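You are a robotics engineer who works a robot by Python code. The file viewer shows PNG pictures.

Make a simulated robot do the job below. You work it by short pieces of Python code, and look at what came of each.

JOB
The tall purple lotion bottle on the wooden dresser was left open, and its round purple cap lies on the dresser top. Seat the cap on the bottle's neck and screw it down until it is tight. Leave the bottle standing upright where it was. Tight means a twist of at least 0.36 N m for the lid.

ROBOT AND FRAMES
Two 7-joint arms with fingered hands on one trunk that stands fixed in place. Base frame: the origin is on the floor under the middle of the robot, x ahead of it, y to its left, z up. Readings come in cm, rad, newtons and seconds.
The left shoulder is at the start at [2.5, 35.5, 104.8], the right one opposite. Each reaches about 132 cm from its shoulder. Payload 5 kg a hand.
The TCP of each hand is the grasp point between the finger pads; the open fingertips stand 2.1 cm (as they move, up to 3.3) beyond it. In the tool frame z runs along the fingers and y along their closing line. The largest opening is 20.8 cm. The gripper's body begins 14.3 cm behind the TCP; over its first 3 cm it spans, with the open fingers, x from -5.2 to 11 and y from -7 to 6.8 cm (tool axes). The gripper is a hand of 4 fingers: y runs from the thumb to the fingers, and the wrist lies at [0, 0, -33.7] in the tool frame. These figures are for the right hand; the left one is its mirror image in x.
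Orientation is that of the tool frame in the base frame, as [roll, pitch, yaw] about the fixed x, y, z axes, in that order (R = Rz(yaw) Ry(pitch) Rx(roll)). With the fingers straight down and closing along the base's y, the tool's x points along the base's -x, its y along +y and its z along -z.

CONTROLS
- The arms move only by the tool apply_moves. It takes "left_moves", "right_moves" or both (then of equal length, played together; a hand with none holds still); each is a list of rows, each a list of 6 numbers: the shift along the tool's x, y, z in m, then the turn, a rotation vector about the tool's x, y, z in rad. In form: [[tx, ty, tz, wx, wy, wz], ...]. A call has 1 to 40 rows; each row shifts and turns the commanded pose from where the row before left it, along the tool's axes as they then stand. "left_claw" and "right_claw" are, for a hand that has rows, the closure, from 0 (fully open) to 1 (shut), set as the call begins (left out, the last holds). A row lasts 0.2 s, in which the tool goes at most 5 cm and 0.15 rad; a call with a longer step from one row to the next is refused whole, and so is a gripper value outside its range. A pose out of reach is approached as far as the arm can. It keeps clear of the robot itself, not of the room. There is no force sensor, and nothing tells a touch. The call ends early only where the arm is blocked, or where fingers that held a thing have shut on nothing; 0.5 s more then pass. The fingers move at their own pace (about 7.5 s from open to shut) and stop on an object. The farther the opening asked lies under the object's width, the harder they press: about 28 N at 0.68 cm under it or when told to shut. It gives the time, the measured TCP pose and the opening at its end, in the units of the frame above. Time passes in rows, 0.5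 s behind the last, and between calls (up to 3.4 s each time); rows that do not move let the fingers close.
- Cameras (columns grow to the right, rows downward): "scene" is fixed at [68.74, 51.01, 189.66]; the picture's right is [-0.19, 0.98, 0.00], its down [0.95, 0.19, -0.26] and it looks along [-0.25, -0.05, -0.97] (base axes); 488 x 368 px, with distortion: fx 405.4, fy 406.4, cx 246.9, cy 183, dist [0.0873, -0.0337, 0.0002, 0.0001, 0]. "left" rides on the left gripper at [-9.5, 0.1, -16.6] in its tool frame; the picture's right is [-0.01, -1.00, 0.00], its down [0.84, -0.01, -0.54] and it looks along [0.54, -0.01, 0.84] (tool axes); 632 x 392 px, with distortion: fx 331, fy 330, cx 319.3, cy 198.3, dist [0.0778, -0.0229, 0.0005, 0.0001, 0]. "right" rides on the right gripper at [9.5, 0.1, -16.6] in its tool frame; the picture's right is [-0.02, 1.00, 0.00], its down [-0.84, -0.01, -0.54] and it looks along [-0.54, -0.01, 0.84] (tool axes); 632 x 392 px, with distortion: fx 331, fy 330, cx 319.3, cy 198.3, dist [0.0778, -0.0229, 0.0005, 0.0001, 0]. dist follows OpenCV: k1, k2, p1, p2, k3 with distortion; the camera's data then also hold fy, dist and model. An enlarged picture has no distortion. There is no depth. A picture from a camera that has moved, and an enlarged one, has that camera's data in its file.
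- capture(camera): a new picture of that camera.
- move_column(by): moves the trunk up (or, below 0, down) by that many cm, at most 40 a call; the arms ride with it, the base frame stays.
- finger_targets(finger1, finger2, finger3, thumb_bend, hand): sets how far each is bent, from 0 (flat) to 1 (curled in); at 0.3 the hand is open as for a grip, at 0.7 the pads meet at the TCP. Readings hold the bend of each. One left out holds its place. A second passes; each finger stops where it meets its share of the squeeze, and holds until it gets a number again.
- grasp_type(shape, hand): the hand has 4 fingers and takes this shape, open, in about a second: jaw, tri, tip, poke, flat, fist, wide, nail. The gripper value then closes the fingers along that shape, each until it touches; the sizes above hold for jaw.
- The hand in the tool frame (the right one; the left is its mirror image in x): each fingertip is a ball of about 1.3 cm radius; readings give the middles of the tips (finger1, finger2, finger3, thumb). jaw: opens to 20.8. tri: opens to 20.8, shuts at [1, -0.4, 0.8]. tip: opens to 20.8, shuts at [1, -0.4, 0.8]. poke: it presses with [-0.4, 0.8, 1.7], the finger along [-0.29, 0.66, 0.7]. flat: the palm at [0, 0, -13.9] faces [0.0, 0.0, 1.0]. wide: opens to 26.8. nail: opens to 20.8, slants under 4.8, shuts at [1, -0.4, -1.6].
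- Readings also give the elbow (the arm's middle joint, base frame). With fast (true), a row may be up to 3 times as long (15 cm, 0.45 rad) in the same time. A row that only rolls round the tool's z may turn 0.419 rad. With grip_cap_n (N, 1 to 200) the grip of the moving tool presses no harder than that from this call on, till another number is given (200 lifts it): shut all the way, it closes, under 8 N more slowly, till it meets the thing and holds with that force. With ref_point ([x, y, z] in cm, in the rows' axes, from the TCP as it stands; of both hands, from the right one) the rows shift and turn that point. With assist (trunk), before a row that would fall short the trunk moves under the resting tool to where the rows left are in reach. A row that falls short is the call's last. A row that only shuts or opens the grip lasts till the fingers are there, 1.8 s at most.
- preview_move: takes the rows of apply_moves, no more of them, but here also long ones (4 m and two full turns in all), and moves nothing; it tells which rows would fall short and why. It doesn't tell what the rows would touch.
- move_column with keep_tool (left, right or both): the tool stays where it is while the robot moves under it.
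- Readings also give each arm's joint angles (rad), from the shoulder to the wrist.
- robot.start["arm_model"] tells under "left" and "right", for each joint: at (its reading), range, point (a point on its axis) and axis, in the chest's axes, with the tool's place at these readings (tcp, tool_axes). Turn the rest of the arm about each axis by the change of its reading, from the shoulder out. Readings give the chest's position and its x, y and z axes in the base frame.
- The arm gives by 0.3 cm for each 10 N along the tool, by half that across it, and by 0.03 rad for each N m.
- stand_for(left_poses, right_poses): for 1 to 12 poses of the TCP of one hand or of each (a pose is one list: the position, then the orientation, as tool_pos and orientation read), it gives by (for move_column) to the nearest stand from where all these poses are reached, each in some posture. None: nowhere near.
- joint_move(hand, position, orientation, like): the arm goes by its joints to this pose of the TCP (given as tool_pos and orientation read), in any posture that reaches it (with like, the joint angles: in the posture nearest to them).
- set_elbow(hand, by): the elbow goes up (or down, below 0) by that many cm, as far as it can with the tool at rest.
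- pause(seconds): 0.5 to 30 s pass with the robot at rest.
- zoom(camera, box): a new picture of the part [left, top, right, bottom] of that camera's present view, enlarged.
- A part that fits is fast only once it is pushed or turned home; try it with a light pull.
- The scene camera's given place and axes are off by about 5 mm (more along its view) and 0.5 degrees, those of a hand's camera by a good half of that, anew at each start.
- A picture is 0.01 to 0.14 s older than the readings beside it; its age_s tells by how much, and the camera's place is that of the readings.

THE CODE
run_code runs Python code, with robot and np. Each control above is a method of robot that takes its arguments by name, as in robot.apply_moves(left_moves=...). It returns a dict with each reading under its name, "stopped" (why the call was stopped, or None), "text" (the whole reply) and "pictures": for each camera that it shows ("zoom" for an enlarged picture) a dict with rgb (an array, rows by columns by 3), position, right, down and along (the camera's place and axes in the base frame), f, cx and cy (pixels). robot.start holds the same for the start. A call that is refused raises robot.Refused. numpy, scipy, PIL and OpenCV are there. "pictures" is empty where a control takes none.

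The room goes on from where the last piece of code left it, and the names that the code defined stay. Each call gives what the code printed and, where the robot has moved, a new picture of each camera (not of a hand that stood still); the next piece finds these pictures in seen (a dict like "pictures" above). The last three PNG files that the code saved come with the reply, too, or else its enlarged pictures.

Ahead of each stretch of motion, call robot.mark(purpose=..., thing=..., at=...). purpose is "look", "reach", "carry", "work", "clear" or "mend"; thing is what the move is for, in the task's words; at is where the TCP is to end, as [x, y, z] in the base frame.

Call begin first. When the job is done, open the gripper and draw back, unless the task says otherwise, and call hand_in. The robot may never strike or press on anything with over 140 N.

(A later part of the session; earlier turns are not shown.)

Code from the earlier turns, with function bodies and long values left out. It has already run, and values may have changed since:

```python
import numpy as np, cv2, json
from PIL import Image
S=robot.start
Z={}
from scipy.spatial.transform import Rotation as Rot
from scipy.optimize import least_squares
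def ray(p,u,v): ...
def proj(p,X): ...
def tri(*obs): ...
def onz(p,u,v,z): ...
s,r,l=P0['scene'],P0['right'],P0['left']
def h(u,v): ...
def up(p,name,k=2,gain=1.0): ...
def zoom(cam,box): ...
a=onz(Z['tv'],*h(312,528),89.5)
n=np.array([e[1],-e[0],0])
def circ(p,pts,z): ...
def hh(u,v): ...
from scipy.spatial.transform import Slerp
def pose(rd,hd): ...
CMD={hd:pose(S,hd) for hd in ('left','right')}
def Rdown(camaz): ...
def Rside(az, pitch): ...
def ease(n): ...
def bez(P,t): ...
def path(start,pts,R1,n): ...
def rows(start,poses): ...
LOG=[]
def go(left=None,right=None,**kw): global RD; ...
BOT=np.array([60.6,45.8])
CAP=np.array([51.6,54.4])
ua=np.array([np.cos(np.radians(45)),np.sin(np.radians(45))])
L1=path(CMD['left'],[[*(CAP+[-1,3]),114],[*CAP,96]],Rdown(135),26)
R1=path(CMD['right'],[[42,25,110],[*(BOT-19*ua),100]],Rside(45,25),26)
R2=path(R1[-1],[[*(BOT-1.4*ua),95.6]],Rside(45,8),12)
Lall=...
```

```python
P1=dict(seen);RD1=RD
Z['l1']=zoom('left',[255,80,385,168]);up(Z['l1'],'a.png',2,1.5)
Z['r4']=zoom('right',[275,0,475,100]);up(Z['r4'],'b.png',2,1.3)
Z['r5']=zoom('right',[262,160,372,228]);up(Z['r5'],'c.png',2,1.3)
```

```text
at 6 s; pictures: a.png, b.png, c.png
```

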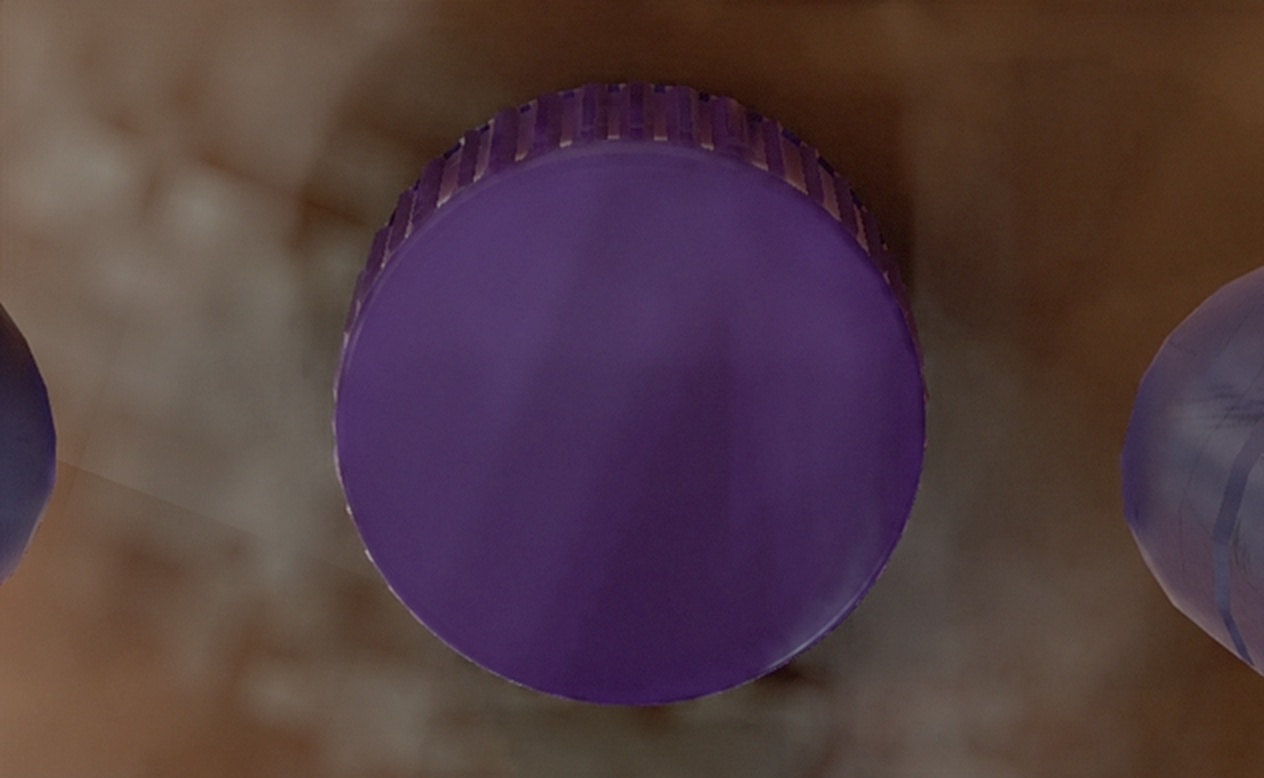

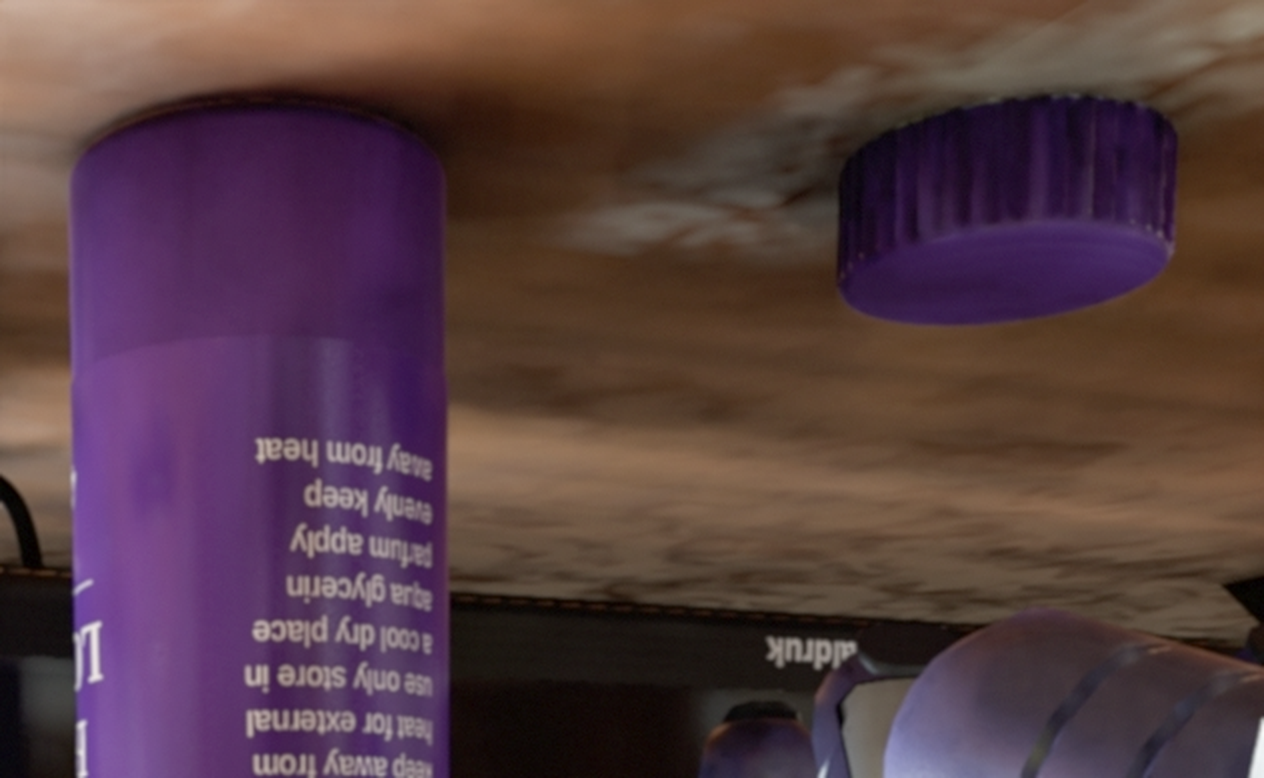

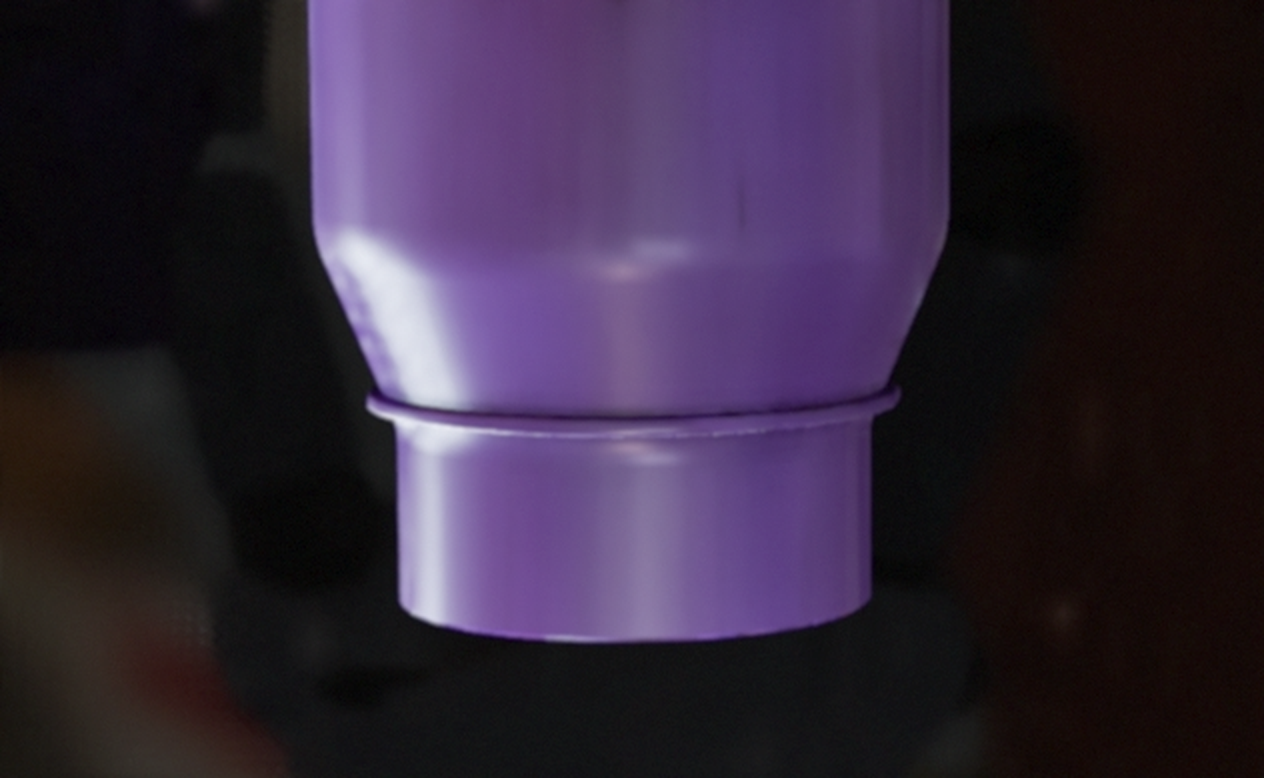

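```python
Z['lt']=zoom('left',[195,95,435,250]);Z['rt']=zoom('right',[160,85,480,255])
def drawtips(p,rd,hd,name,rad=1.3,gain=1.6):
    im=(255*(p['rgb']/255.)**(1/gain)).astype(np.uint8);im=cv2.resize(im,None,fx=2,fy=2,interpolation=cv2.INTER_CUBIC)
    t,R=pose(rd,hd)
    for f in rd[hd+'_fingertips']:
        c=t+R.apply(f);d=c-p['position'];d/=np.linalg.norm(d)
        e1=np.cross(d,p['down']);e1/=np.linalg.norm(e1);e2=np.cross(d,e1)
        for th in np.linspace(0,2*np.pi,36):
            q=proj(p,c+rad*(np.cos(th)*e1+np.sin(th)*e2))[0]*2+.5
            cv2.circle(im,(int(round(q[0])),int(round(q[1]))),1,(0,255,0),-1)
    Image.fromarray(im).save(name)
drawtips(Z['lt'],RD1,'left','a.png');drawtips(Z['rt'],RD1,'right','b.png')
Z['lb']=zoom('left',[170,200,470,392]);up(Z['lb'],'c.png',2,1.6)
```

```text
at 6 s; pictures: a.png, b.png, c.png
```

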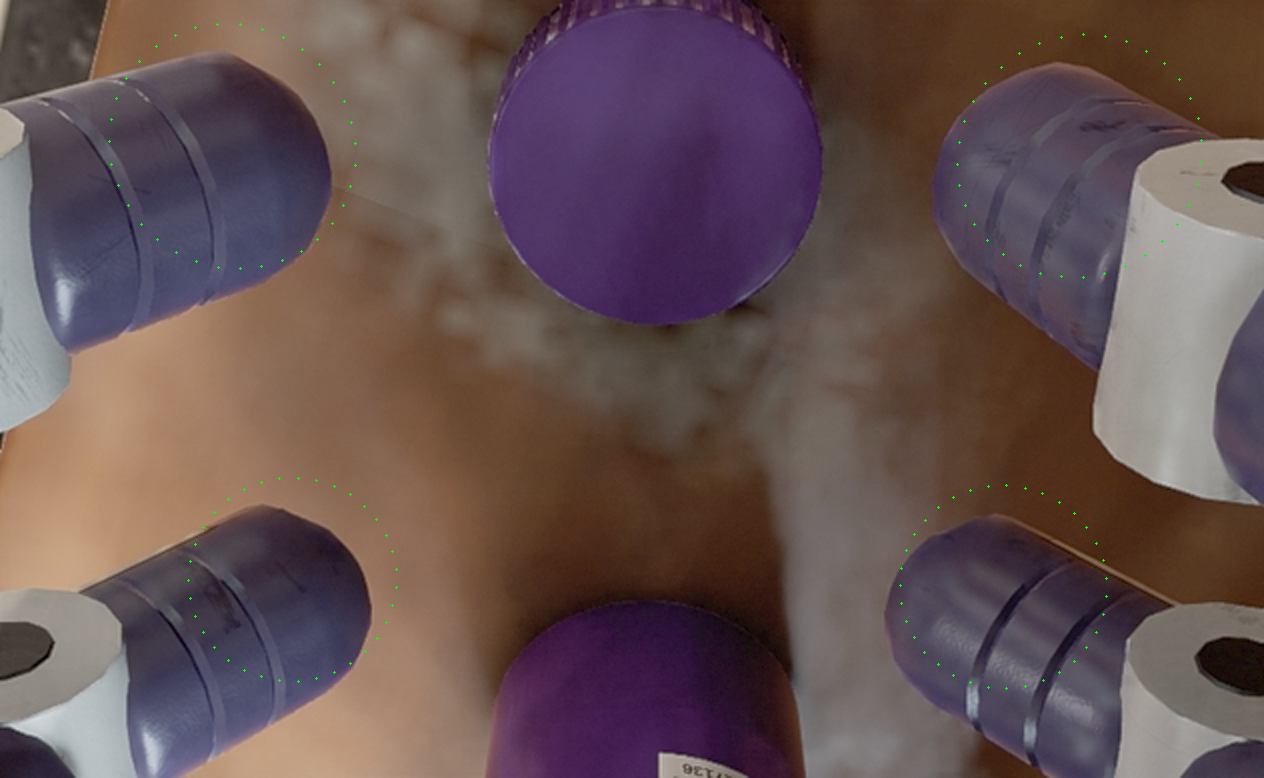

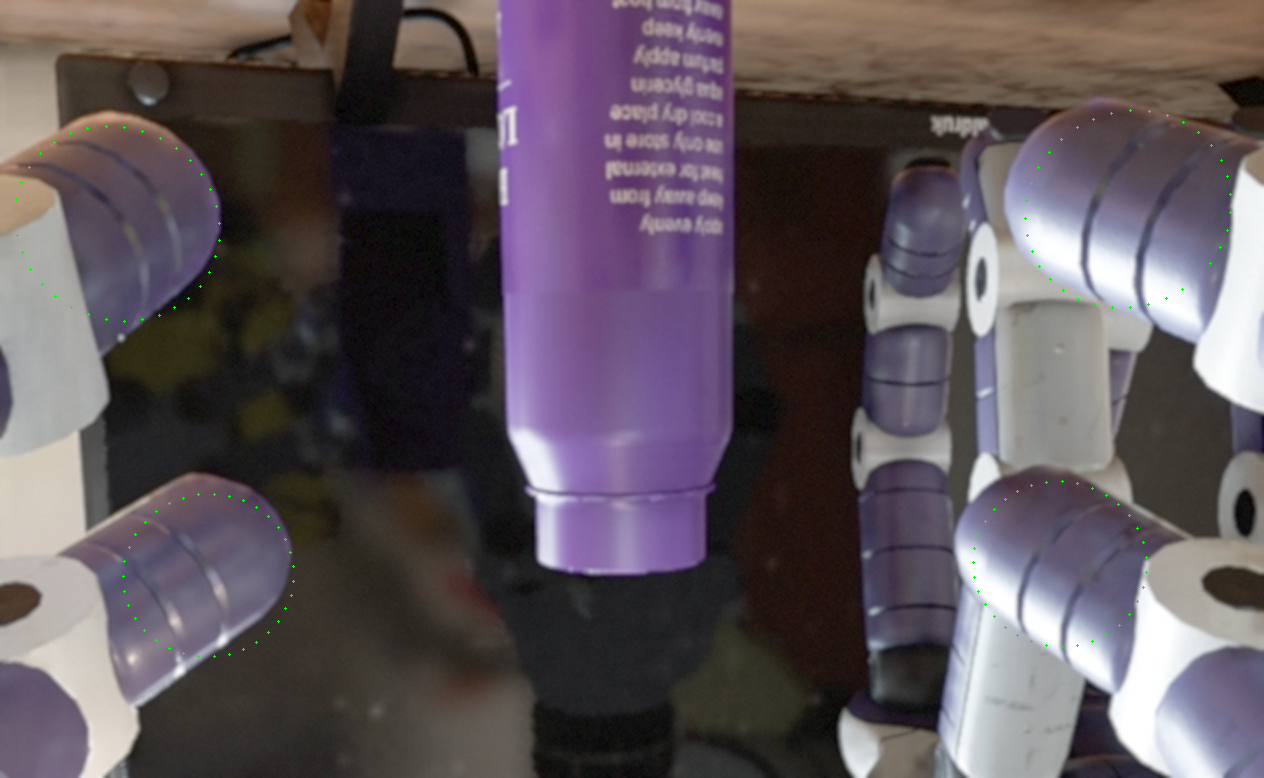

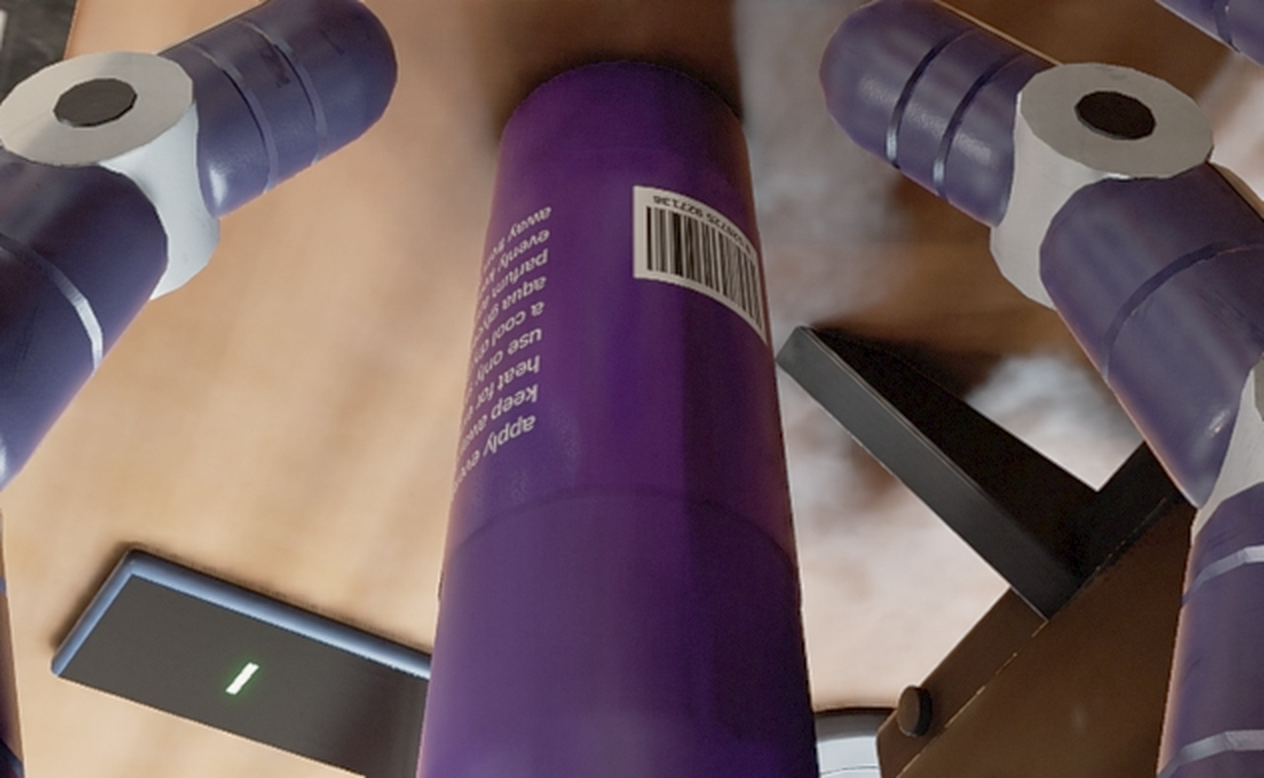

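```python
# observations: (cam, view id, picture, kind, data, pixel list in 2x coords, sigma cm)
OBS=[]
def add(cam,view,p,kind,data,pts,sig=0.04): OBS.append((cam,view,p,kind,data,np.array([ray(p,*h(*q))[1] for q in pts]),sig))
add('right','r0',Z['r2'],'circ','mouth',[(454,525),(500,440),(650,383),(780,410),(831,485),(780,576),(610,630),(500,598)])
add('right','r0',Z['r3'],'circ','captop',[(851,372),(900,277),(1030,231),(1130,258),(1161,325),(1100,425),(975,469),(880,435)],.06)
add('right','r0',Z['r3'],'circ','capbase',[(815,310),(850,230),(920,182),(1000,166),(1080,188)],.06)
add('right','r0',Z['r3'],'cyl','body',[(85,420),(450,360),(160,740),(596,745)],.06)
add('left','l0',Z['l'],'circ','captop',[hh(*q) for q in [(229,232),(258,170),(330,139),(385,157),(401,197),(365,264),(300,290),(245,272)]])
add('left','l0',Z['l'],'circ','capbase',[hh(*q) for q in [(209,205),(225,158),(262,127),(310,115),(345,121)]],.06)
add('scene',None,Z['s'],'circ','captop',[hh(*q) for q in [(295,134),(344,85),(394,134),(344,183)]],.06)
add('scene',None,Z['s2'],'circ','mouth',[(315,346),(452,211),(589,346),(452,484)],.06)
add('left','l1',Z['l1'],'circ','captop',[(336,420),(420,222),(632,140),(845,228),(925,420),(850,612),(632,704),(420,622)],.03)
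add('left','l1',Z['l1'],'circ','capbase',[(400,197),(500,110),(637,81),(770,118),(840,178)],.03)
add('right','r1',Z['r4'],'circ','captop',[(840,290),(920,240),(1060,220),(1173,252),(1100,302),(950,325)])
add('right','r1',Z['r4'],'circ','capbase',[(850,156),(920,120),(1050,96),(1150,106)])
add('right','r1',Z['r4'],'cyl','body',[(70,220),(445,220),(72,330),(446,330)])
add('right','r1',Z['r5'],'cyl','body',[(308,20),(950,20),(312,200),(950,200)],.03)
add('right','r1',Z['r5'],'cyl','neck',[(397,470),(872,470),(399,590),(872,590)],.03)
add('right','r1',Z['r5'],'circ','mouth',[(420,621),(520,639),(630,643),(750,635),(850,613)],.03)
add('left','l1',Z['lb'],'cyl','body',[(497,165),(750,165),(441,580),(800,580),(420,750),(815,750)])
Lt=[[(270,78),(315,128),(331,180),(310,248)],[(305,523),(355,565),(371,610),(350,665)],[(950,527),(900,567),(885,615),(905,668)],[(1010,82),(955,125),(933,185),(955,255)]]
Rt=[[(1060,113),(1020,153),(1005,200),(1030,265)],[(1005,474),(968,505),(954,545),(975,590)],[(240,485),(280,522),(290,560),(275,600)],[(160,124),(205,165),(220,210),(203,270)]]
def addtips(cam,view,p,rd,T,sig=.07):
    t,R=pose(rd,cam)
    for f,pts in zip(rd[cam+'_fingertips'],T):
        if pts:add(cam,None,p,'sph',t+R.apply(f),pts,sig)
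addtips('left','l1',Z['lt'],RD1,Lt);addtips('right','r1',Z['rt'],RD1,Rt)
for nm,obs in {'ph1':[('scene',None,Z['tv'],(17,131)),('right','r0',r,(542,314)),('left','l1',Z['lb'],(54,673))][:2],
   'ph2':[('scene',None,Z['tv'],(143,129)),('right','r0',r,(613,344)),('left','l1',Z['lb'],(131,560))],
   'ph3':[('scene',None,Z['tv'],(136,405)),('right','r0',r,(552,459))],
   'tvc':[('scene',None,Z['tv'],(312,528)),('right','r0',r,(610,561)),('right','r1',Z['rt'],(57,55))]}.items():
    for c,v,p,q in obs:add(c,v,p,'pt',nm,[q],.2)
G0=dict(cx=51.6,cy=54.4,zt=84.6,ch=2.0,cr=2.66,crb=2.7,bx=60.6,by=45.8,mz=104.7,mr=2.42,br=3.2,tr=1.28)
for nm,v in dict(ph1=[62,17,85.3],ph2=[60.5,23.6,85.3],ph3=[75,27,85.3],tvc=[79,38,89.4]).items():
    for i in range(3):G0[nm+str(i)]=v[i]
def shapes(g):
    return dict(mouth=(g['bx'],g['by'],g['mz'],g['mr']),captop=(g['cx'],g['cy'],g['zt']+g['ch'],g['cr']),capbase=(g['cx'],g['cy'],g['zt'],g['crb']),body=(g['bx'],g['by'],g['br']),neck=(g['bx'],g['by'],g['mr']))
def circres(o,D,c,rad,nrm=np.array([0,0,1.])):
    t=((c-o)@nrm)/(D@nrm);Q=o+D*t[:,None]-c;rho=np.linalg.norm(Q,axis=1)
    e1=np.cross(nrm,[1,0,0]);e1/=np.linalg.norm(e1);e2=np.cross(nrm,e1)
    th=np.arctan2(Q@e2,Q@e1)
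    for _ in range(6):
        U=np.cos(th)[:,None]*e1+np.sin(th)[:,None]*e2;T=np.cross(nrm,U)
        E=np.cross(c+rad*U-o,D);J=np.cross(rad*T,D)
        th=th-np.clip((E*J).sum(1)/((J*J).sum(1)+rad*np.linalg.norm(E,axis=1)),-.3,.3)
    U=np.cos(th)[:,None]*e1+np.sin(th)[:,None]*e2
    N=np.cross(np.cross(nrm,U),D);N/=np.linalg.norm(N,axis=1)[:,None]
    return ((c+rad*U-o)*N).sum(1)
def corr(p,x6):
    B=np.stack([p['right'],p['down'],p['along']],1)
    return np.array(p['position'])+B@x6[:3],Rot.from_rotvec(B@x6[3:])
def solve(G0):
    keys=list(G0);cams=['scene','left','right'];views=sorted({o[1] for o in OBS if o[1]});nk=len(keys)
    sg=np.concatenate([[.5,.5,1,.009,.009,.009]]+[[.3,.3,.4,.005,.005,.005]]*2+[[.04,.04,.04,.0015,.0015,.0015]]*len(views))
    def unp(x):return dict(zip(keys,x[:nk])),dict(zip(cams+views,x[nk:].reshape(-1,6)))
    def f(x,show=False):
        g,C=unp(x);sh=shapes(g);out=[x[nk:]/sg]
        for cam,view,p,kind,data,D,sig in OBS:
            o,R=corr(p,C[cam]+(C[view] if view else 0));D=R.apply(D)
            if kind=='circ':e=circres(o,D,np.array(sh[data][:3]),sh[data][3])
            elif kind=='cyl':
                c=np.array(sh[data][:2])-o[:2];e=np.abs(c[0]*D[:,1]-c[1]*D[:,0])/np.linalg.norm(D[:,:2],axis=1)-sh[data][2]
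            elif kind=='sph':e=np.linalg.norm(np.cross(data-o,D),axis=1)-g['tr']
            else:e=np.cross(np.array([g[data+str(i)] for i in range(3)])-o,D[0])
            if show:print(cam,view,kind,data if isinstance(data,str) else '',e.round(2))
            out.append(e/sig)
        return np.concatenate(out)
    F=least_squares(f,np.concatenate([list(G0.values()),0*sg]),x_scale=np.concatenate([np.ones(nk)*.3,sg]),loss='soft_l1',f_scale=2,max_nfev=40)
    g,C=unp(F.x);sd=np.sqrt(np.diag(np.linalg.inv(F.jac.T@F.jac)))
    print({k:(round(float(g[k]),2),round(float(sd[i]),2)) for i,k in enumerate(keys) if not k.startswith('ph')});
    for k in C:print(k,C[k].round(4))
    print('cost',F.cost,len(F.fun),'max',np.abs(F.fun).max())
    return g,C
G,CC=solve(G0)
```

```text
{'cx': (51.79, 0.05), 'cy': (54.56, 0.06), 'zt': (84.98, 0.09), 'ch': (1.88, 0.04), 'cr': (2.66, 0.01), 'crb': (2.67, 0.02), 'bx': (60.74, 0.06), 'by': (45.54, 0.05), 'mz': (105.29, 0.08), 'mr': (2.4, 0.01), 'br': (3.2, 0.01), 'tr': (1.28, 0.02), 'tvc0': (79.53, 0.24), 'tvc1': (37.78, 0.17), 'tvc2': (89.41, 0.23)}
scene [-4.8500e-02 -1.8760e-01 -1.0415e+00 -6.0000e-03 -7.9000e-03  2.0000e-04]
left [ 2.991e-01 -4.325e-01  9.340e-02 -2.100e-03 -1.900e-03  1.000e-04]
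right [ 1.016e-01  3.116e-01 -4.068e-01  2.000e-03  1.900e-03 -1.000e-04]
l0 [ 0.0005  0.0137  0.004  -0.0011 -0.0001  0.0004]
l1 [ 0.0089 -0.007  -0.0182  0.0003  0.     -0.0005]
r0 [-0.0115 -0.0084  0.0075  0.0002 -0.0004  0.0011]
r1 [-0.005  -0.0073  0.009   0.0004 -0.     -0.0011]
cost 26.35010910307242 196 max 1.4417521695323956
at 6 s; pictures: none, as the robot has not moved
```

```python
CAP=np.array([G['cx'],G['cy']]);BOT=np.array([G['bx'],G['by']])
robot.mark(purpose='reach',thing='round purple cap',at=[51.8,54.6,87.4])
go(path(CMD['left'],[[51.81,54.61,87.42]],Rdown(135),8))
Z['r6']=zoom('right',[370,0,510,86]);up(Z['r6'],'a.png',2,1.5)
```

```text
time: 7.6
left_tool_pos: [51.74, 54.6, 87.31]
left_orientation: [-3.138, 0.004, -0.78]
left_width: 6.56
left_shape: jaw
left_bend: [0.57, 0.57, 0.57, 0.57]
left_fingertips: [[-2.88, 4.59, 0.85], [2.88, 4.55, 0.93], [2.88, -4.53, 0.93], [-2.88, -4.62, 0.89]]
left_joint angles: [-0.161, 2.265, 0.154, 2.1, -0.99, 1.196, 1.323]
left_elbow: [12.12, 74.15, 136.64]
right_tool_pos: [47.07, 32.3, 99.87]
right_orientation: [-3.134, 1.13, -2.349]
right_width: 11.03
right_shape: jaw
right_bend: [0.49, 0.49, 0.49, 0.49]
right_fingertips: [[2.9, 6.77, 0.78], [-2.87, 6.75, 0.7], [-2.96, -6.72, 0.86], [2.89, -6.87, 0.9]]
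right_joint angles: [2.07, -0.061, -1.618, 2.164, 0.744, -1.26, 0.213]
right_elbow: [47.58, -28.61, 127.94]
left joints allow a turn about the tool's z of: [4.538, -1.92]
trunk travel left (down, up): [-42.6, 19.5]
chest position: [0.43, 0.09, 104.85]
chest axes: [[0.9998, 0.0, -0.0182], [0.0, 1.0, 0.0], [0.0182, 0.0, 0.9998]]
left err [-0.07 -0.01 -0.11] [0.0054 0.0003 0.0054]
right err [-0.09 -0.06 -0.13] [-0.0054  0.0009  0.0003]
at 8 s; pictures: scene, left, a.png
```

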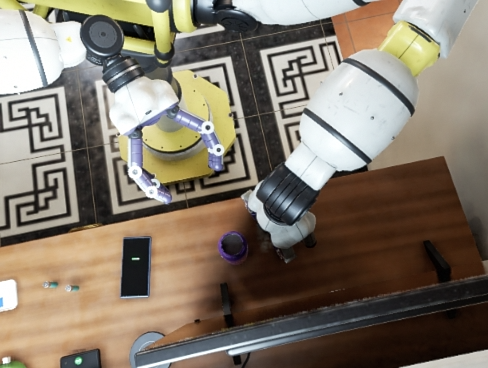

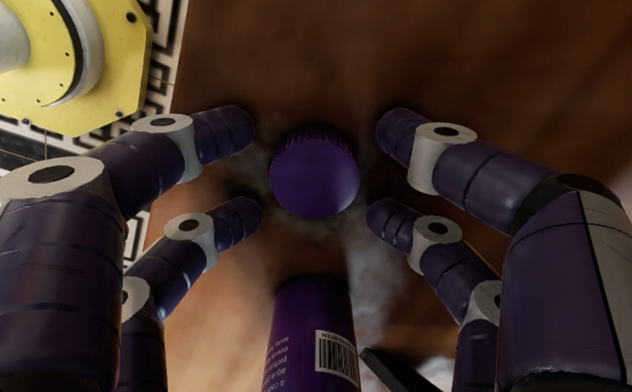

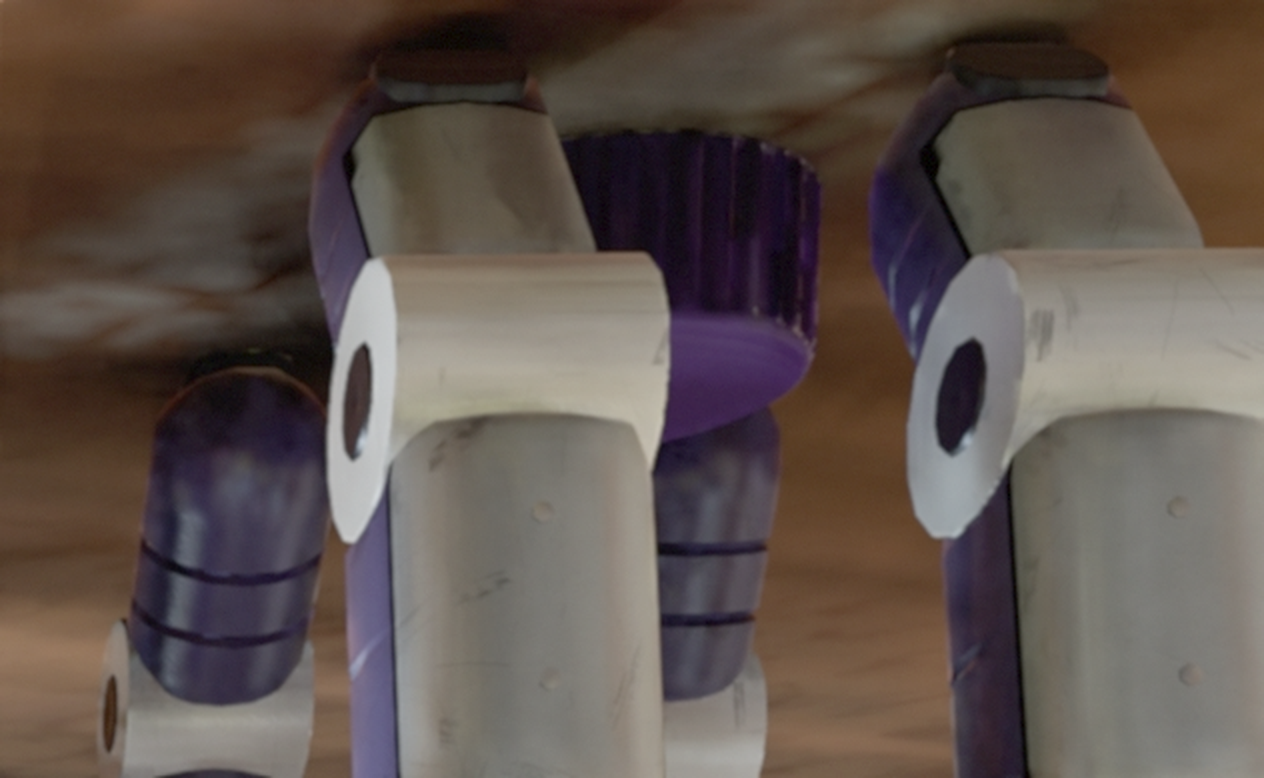

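```python
RD2=RD
Z['l2']=zoom('left',[225,115,405,230])
go([CMD['left']]*2,left_claw=1.0,grip_cap_n=15)
Z['l3']=zoom('left',[205,95,425,250]);up(Z['l3'],'a.png',2,1.7)
Z['r7']=zoom('right',[370,0,510,86]);up(Z['r7'],'b.png',2,1.5)
up(Z['l2'],'c.png',2,1.7)
```

```text
time: 10.2
left_tool_pos: [51.75, 54.62, 87.34]
left_orientation: [-3.136, 0.002, -0.78]
left_width: 2.03
left_shape: jaw
left_bend: [0.67, 0.67, 0.67, 0.67]
left_fingertips: [[-2.91, 2.11, 0.72], [2.94, 2.13, 0.69], [2.88, -2.09, 0.68], [-3.07, -1.95, 0.73]]
left_joint angles: [-0.157, 2.264, 0.152, 2.101, -0.991, 1.196, 1.325]
left_elbow: [11.82, 74.07, 136.78]
right_tool_pos: [47.08, 32.3, 99.87]
right_orientation: [-3.134, 1.132, -2.349]
right_width: 11.03
right_shape: jaw
right_bend: [0.49, 0.49, 0.49, 0.49]
right_fingertips: [[2.9, 6.77, 0.78], [-2.87, 6.75, 0.7], [-2.96, -6.72, 0.86], [2.89, -6.87, 0.9]]
right_joint angles: [2.068, -0.061, -1.618, 2.164, 0.744, -1.26, 0.213]
right_elbow: [47.39, -28.63, 127.76]
left joints allow a turn about the tool's z of: [4.538, -1.92]
trunk travel left (down, up): [-42.6, 19.5]
chest position: [0.43, 0.09, 104.85]
chest axes: [[0.9998, 0.0, -0.0182], [0.0, 1.0, 0.0], [0.0182, 0.0, 0.9998]]
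left err [-0.06  0.01 -0.08] [ 0.0054 -0.0025  0.0054]
right err [-0.08 -0.06 -0.13] [-0.004  -0.0005  0.0003]
at 10 s; pictures: scene, left, a.png, b.png, c.png
```

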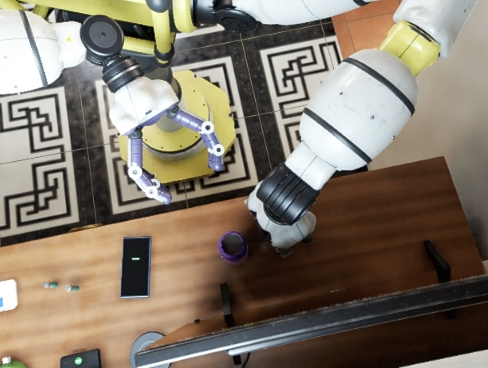

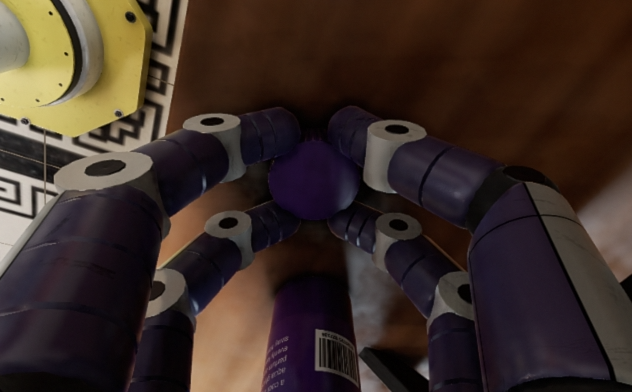

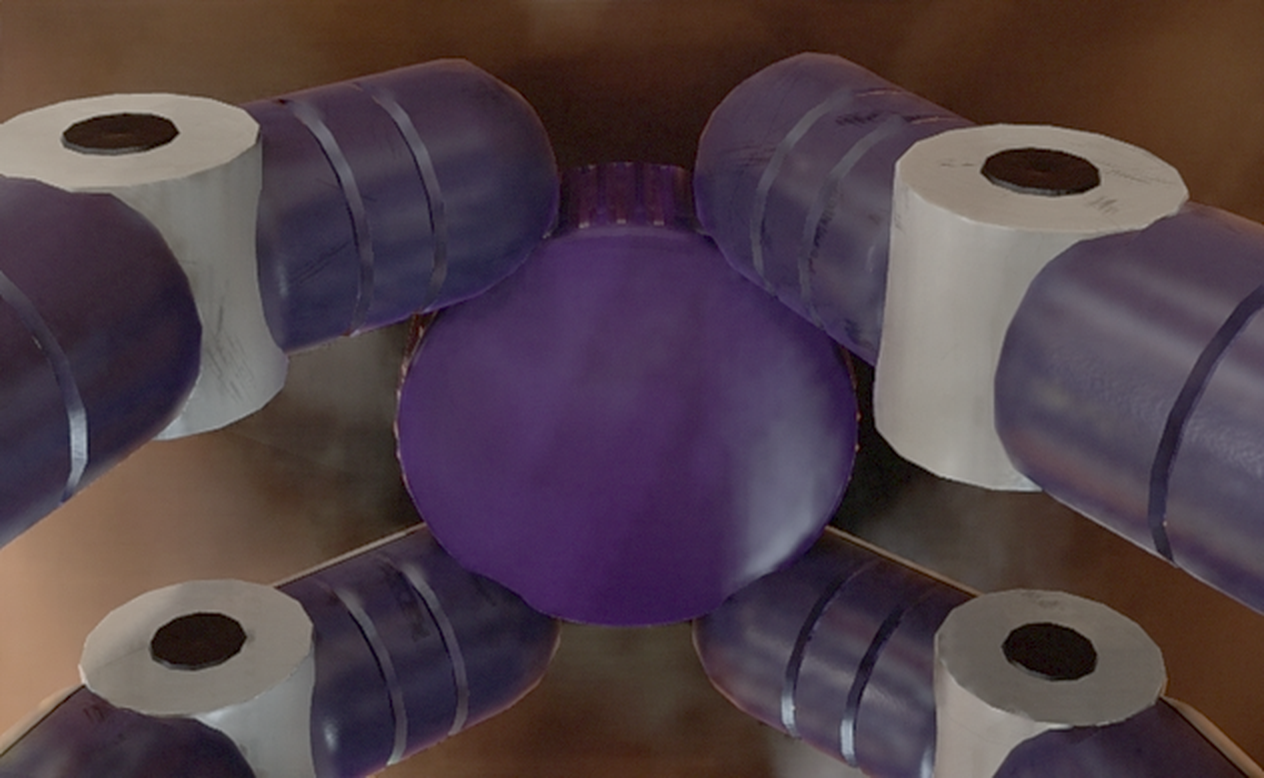

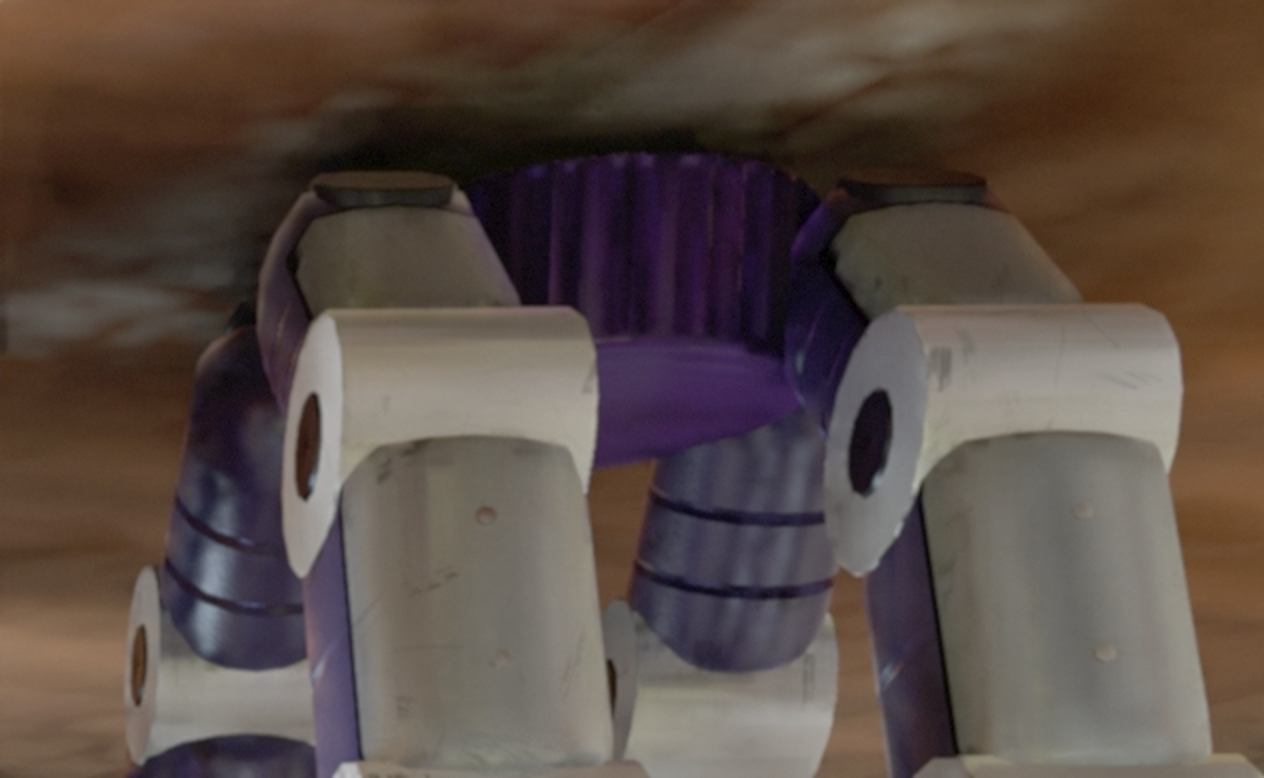

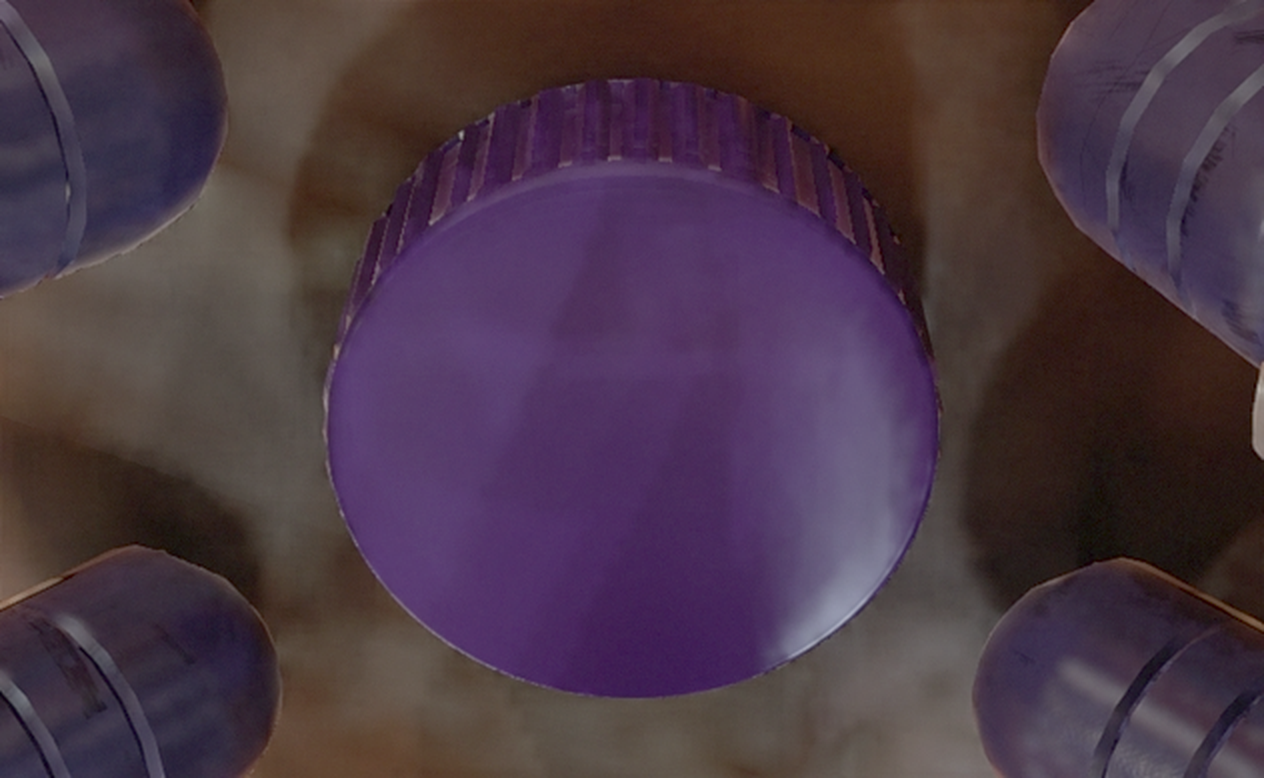

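```python
RD3=RD
add('left','l2',Z['l2'],'circ','captop',[(328,420),(425,235),(632,160),(840,238),(939,420),(860,613),(632,698),(410,616)],.025)
add('left','l2',Z['l2'],'circ','capbase',[(402,184),(500,108),(635,78),(780,113),(860,172)],.025)
G,CC=solve(G)
BOT=np.array([G['bx'],G['by']])
L2=path(CMD['left'],[[*CAP,104],[*CAP,116],[*BOT,114],[*BOT,110.5]],Rdown(230),24)
R2=[CMD['right']]*8+path(CMD['right'],[[*(BOT-9*ua),96.5],[*(BOT-0.6*ua),95.6]],Rside(45,8),16)
for i in range(0,24,2):print(i,L2[i][0].round(1),np.linalg.norm(L2[i][0][:2]-BOT).round(1),R2[i][0].round(1),(R2[i][0]+R2[i][1].apply([11,0,-14.3])).round(1))
print(robot.preview_move(left_moves=rows(CMD['left'],L2),right_moves=rows(CMD['right'],R2))['text'])
```

```text
{'cx': (51.78, 0.04), 'cy': (54.56, 0.05), 'zt': (84.97, 0.08), 'ch': (1.87, 0.04), 'cr': (2.66, 0.01), 'crb': (2.68, 0.02), 'bx': (60.74, 0.05), 'by': (45.53, 0.05), 'mz': (105.28, 0.08), 'mr': (2.4, 0.01), 'br': (3.2, 0.01), 'tr': (1.27, 0.02), 'tvc0': (79.54, 0.24), 'tvc1': (37.77, 0.17), 'tvc2': (89.39, 0.23)}
scene [-4.7800e-02 -1.8390e-01 -1.0615e+00 -6.0000e-03 -7.9000e-03  4.0000e-04]
left [ 0.3086 -0.4192  0.0611 -0.0017 -0.0024  0.    ]
right [ 1.053e-01  3.226e-01 -4.224e-01  2.400e-03  1.700e-03 -2.000e-04]
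l0 [-0.0004  0.0138  0.0046 -0.0011 -0.0002  0.0004]
l1 [ 0.0086 -0.0108 -0.0147  0.0005  0.0001 -0.0004]
l2 [ 0.0007  0.005  -0.005  -0.0002 -0.     -0.    ]
r0 [-0.0122 -0.0083  0.0073  0.0002 -0.0005  0.0012]
r1 [-0.0052 -0.0093  0.0088  0.0005 -0.0001 -0.0011]
cost 28.768020601109335 215 max 1.4643745018992458
0 [51.8 54.6 87.8] 12.7 [ 47.2  32.4 100. ] [34.7 19.9 96.1]
2 [51.8 54.6 90.2] 12.7 [ 47.2  32.4 100. ] [34.7 19.9 96.1]
4 [51.8 54.5 94.5] 12.7 [ 47.2  32.4 100. ] [34.7 19.9 96.1]
6 [52.1 54.3 99.6] 12.3 [ 47.2  32.4 100. ] [34.7 19.9 96.1]
8 [ 52.7  53.7 104.7] 11.5 [47.3 32.5 99.9] [34.9 20.1 95.9]
10 [ 53.8  52.5 108.8] 9.9 [48.5 33.6 99.4] [36.1 21.2 95. ]
12 [ 55.5  50.8 111.5] 7.5 [50.4 35.5 98.5] [38.2 23.2 93.4]
14 [ 57.4  48.9 112.7] 4.8 [52.8 37.8 97.6] [40.8 25.7 91.6]
16 [ 59.   47.2 112.6] 2.4 [55.3 40.1 96.8] [43.5 28.4 89.8]
18 [ 60.2  46.1 111.9] 0.8 [57.5 42.3 96.2] [46.  30.8 88.4]
20 [ 60.6  45.6 111.1] 0.1 [59.2 44.  95.8] [47.9 32.7 87.3]
22 [ 60.7  45.5 110.6] 0.0 [60.2 45.  95.6] [49.1 33.9 86.8]
every row is in reach
left fingertips at the last pose, as now bent (base frame): [[60.5, 41.9, 109.7], [64.2, 46.4, 109.7], [61.0, 49.1, 109.7], [57.3, 44.4, 109.7]]
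right fingertips at the last pose, as now bent (base frame): [[55.8, 50.1, 92.6], [56.3, 50.7, 98.3], [65.8, 41.2, 98.3], [65.3, 40.5, 92.6]]
at 10 s; pictures: scene
```

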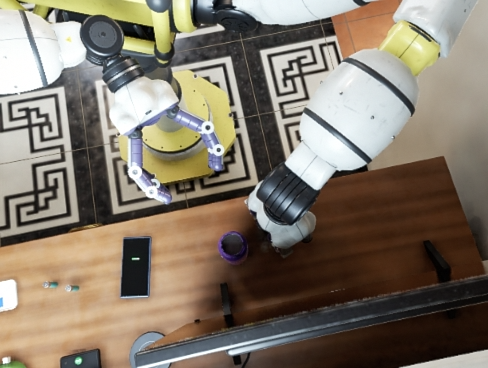

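```python
robot.mark(purpose='carry',thing='round purple cap',at=[60.7,45.5,110.5])
go(L2,R2)
RD4=RD
Z['l4']=zoom('left',[205,60,425,250]);up(Z['l4'],'a.png',2,1.7)
Z['r8']=zoom('right',[200,215,440,365]);up(Z['r8'],'b.png',2,1.5)
```

```text
time: 15.4
left_tool_pos: [60.7, 45.58, 110.39]
left_orientation: [3.141, -0.001, 0.87]
left_width: 2.01
left_shape: jaw
left_bend: [0.67, 0.67, 0.67, 0.67]
left_fingertips: [[-2.91, 2.11, 0.72], [2.94, 2.13, 0.69], [2.88, -2.09, 0.68], [-3.02, -1.95, 0.67]]
left_joint angles: [-0.291, 2.473, 0.546, 1.679, -0.726, 1.536, 2.932]
left_elbow: [17.94, 65.67, 142.81]
right_tool_pos: [60.32, 45.11, 95.55]
right_orientation: [-3.13, 1.425, -2.346]
right_width: 11.03
right_shape: jaw
right_bend: [0.49, 0.49, 0.49, 0.49]
right_fingertips: [[2.9, 6.85, 0.84], [-2.9, 6.83, 0.81], [-2.96, -6.72, 0.86], [2.89, -6.87, 0.9]]
right_joint angles: [1.862, -0.223, -1.84, 1.805, 0.19, -1.143, 0.346]
right_elbow: [49.7, -20.76, 116.59]
left joints allow a turn about the tool's z of: [6.283, 0.0]
right joints allow a turn about the tool's z of: [2.618, -0.175]
trunk travel left (down, up): [-42.6, 19.5]
chest position: [0.44, 0.09, 104.85]
chest axes: [[0.9998, 0.0, -0.0183], [0.0, 1.0, 0.0], [0.0183, 0.0, 0.9998]]
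left err [-0.04  0.05 -0.11] [ 0.0004 -0.0011 -0.0027]
right err [ 0.01  0.   -0.05] [-0.0055  0.0032 -0.0013]
at 15 s; pictures: scene, right, left, a.png, b.png
```

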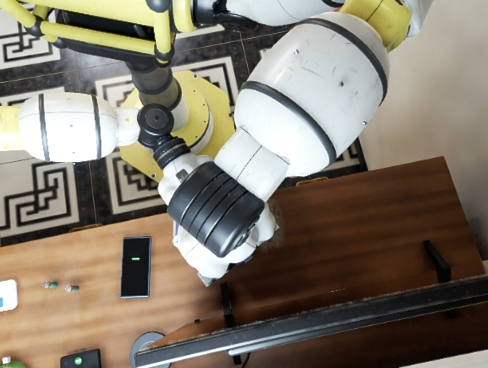

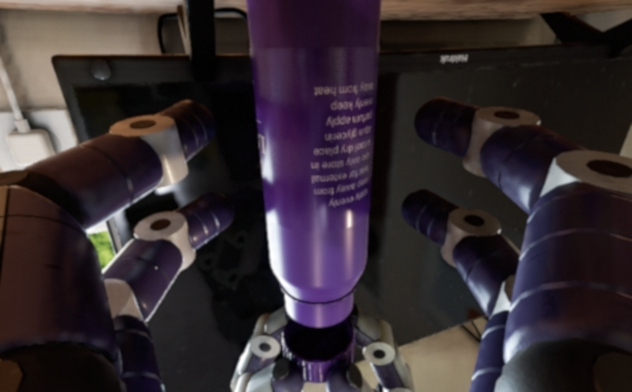

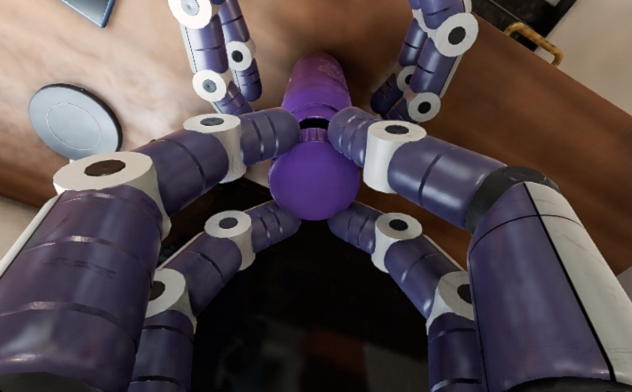

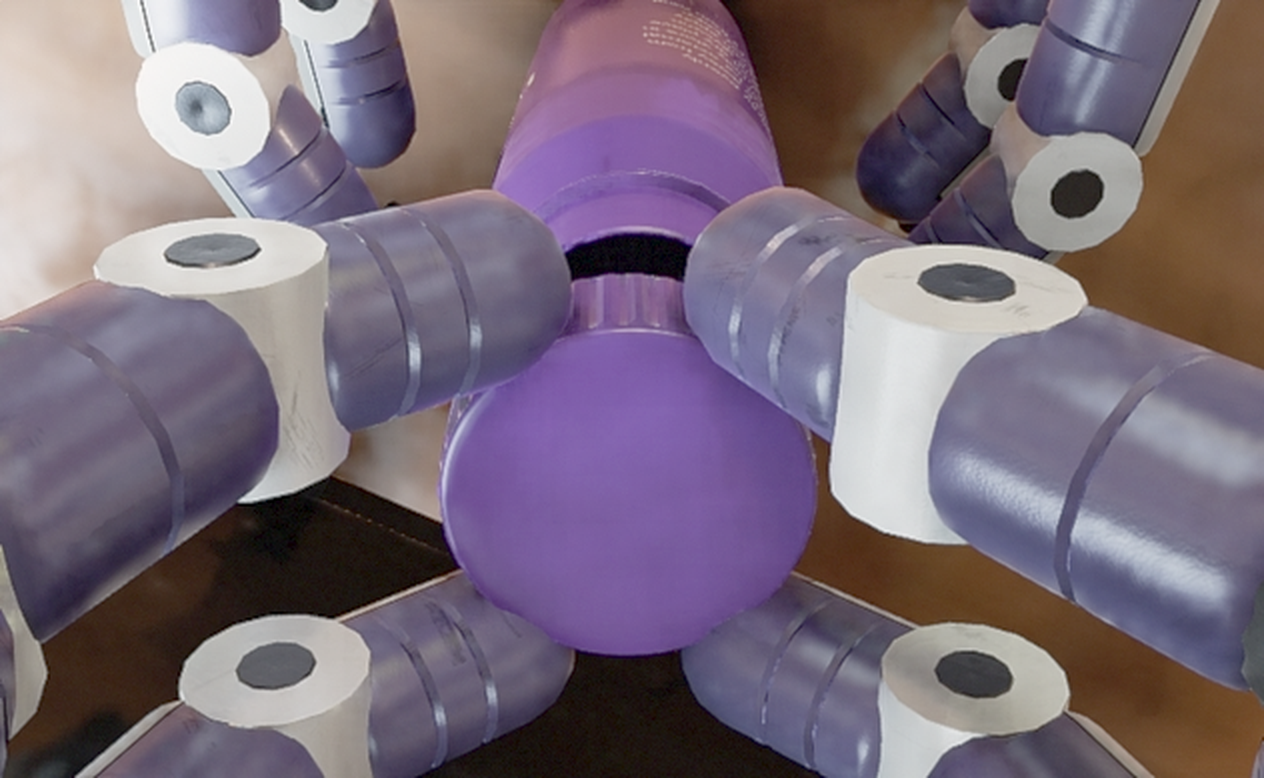

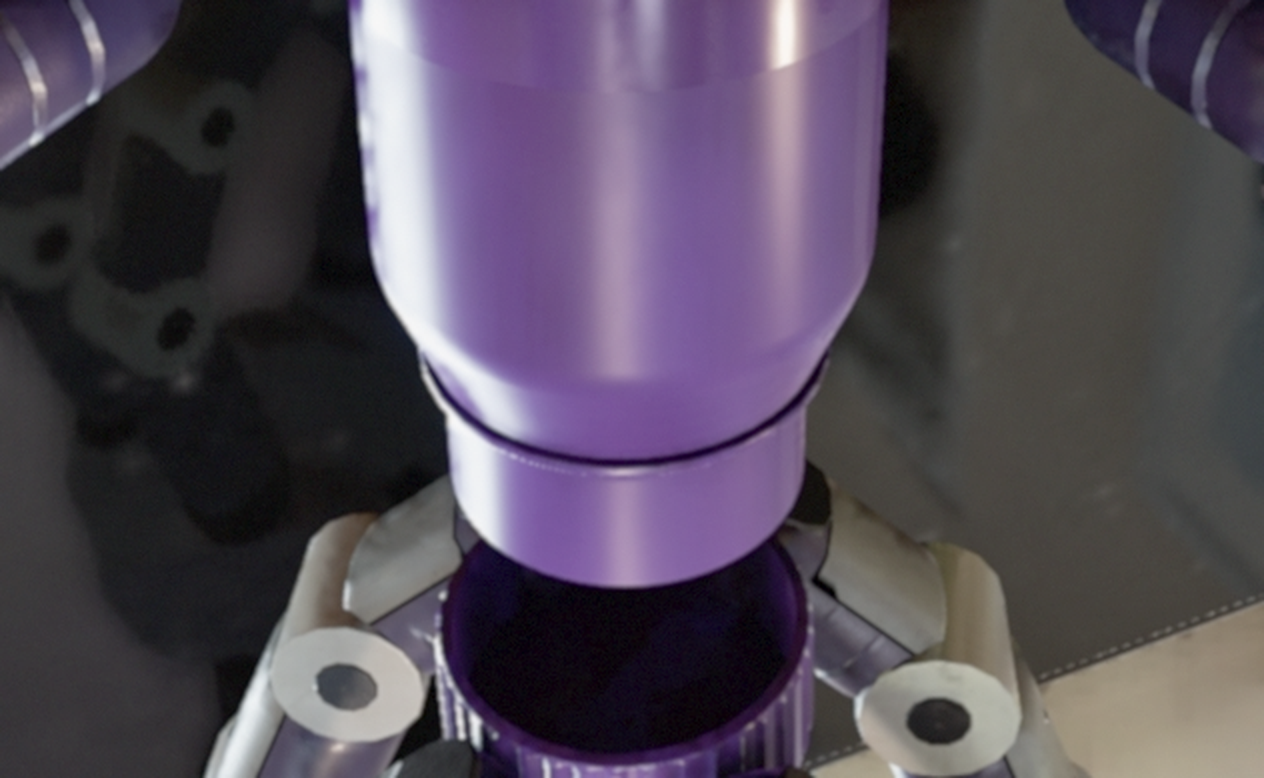

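```python
Z['lab0']=zoom('right',[200,60,440,210])
robot.mark(purpose='reach',thing='purple lotion bottle',at=[float(x) for x in CMD['right'][0]])
go(right=[CMD['right']]*2,right_claw=1.0,grip_cap_n=28)
RD5=RD
Z['l5']=zoom('left',[215,85,415,228]);up(Z['l5'],'a.png',2,1.4)
Z['r9']=zoom('right',[225,265,415,385]);up(Z['r9'],'b.png',2,1.6)
Z['lab1']=zoom('right',[200,60,440,210])
```

```text
time: 18.3
left_tool_pos: [60.69, 45.57, 110.41]
left_orientation: [3.141, -0.001, 0.87]
left_width: 2.0
left_shape: jaw
left_bend: [0.67, 0.67, 0.67, 0.67]
left_fingertips: [[-2.91, 2.11, 0.72], [2.94, 2.13, 0.69], [2.88, -2.09, 0.68], [-3.02, -1.95, 0.67]]
left_joint angles: [-0.291, 2.473, 0.546, 1.681, -0.726, 1.536, 2.932]
left_elbow: [17.94, 65.67, 142.81]
right_tool_pos: [60.32, 45.12, 95.56]
right_orientation: [-3.129, 1.425, -2.342]
right_width: 5.72
right_shape: jaw
right_bend: [0.59, 0.6, 0.6, 0.59]
right_fingertips: [[2.89, 4.15, 0.82], [-2.9, 4.03, 0.8], [-2.82, -4.0, 0.85], [2.88, -4.07, 0.81]]
right_joint angles: [1.862, -0.223, -1.84, 1.803, 0.188, -1.143, 0.346]
right_elbow: [49.79, -20.65, 117.13]
right joints allow a turn about the tool's z of: [2.618, -0.175]
trunk travel left (down, up): [-42.6, 19.5]
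chest position: [0.44, 0.09, 104.85]
chest axes: [[0.9998, 0.0, -0.0183], [0.0, 1.0, 0.0], [0.0183, 0.0, 0.9998]]
left err [-0.05  0.04 -0.09] [ 0.0004 -0.0011 -0.0027]
right err [ 0.01  0.01 -0.04] [-0.0057  0.0031  0.0017]
at 18 s; pictures: scene, right, a.png, b.png
```

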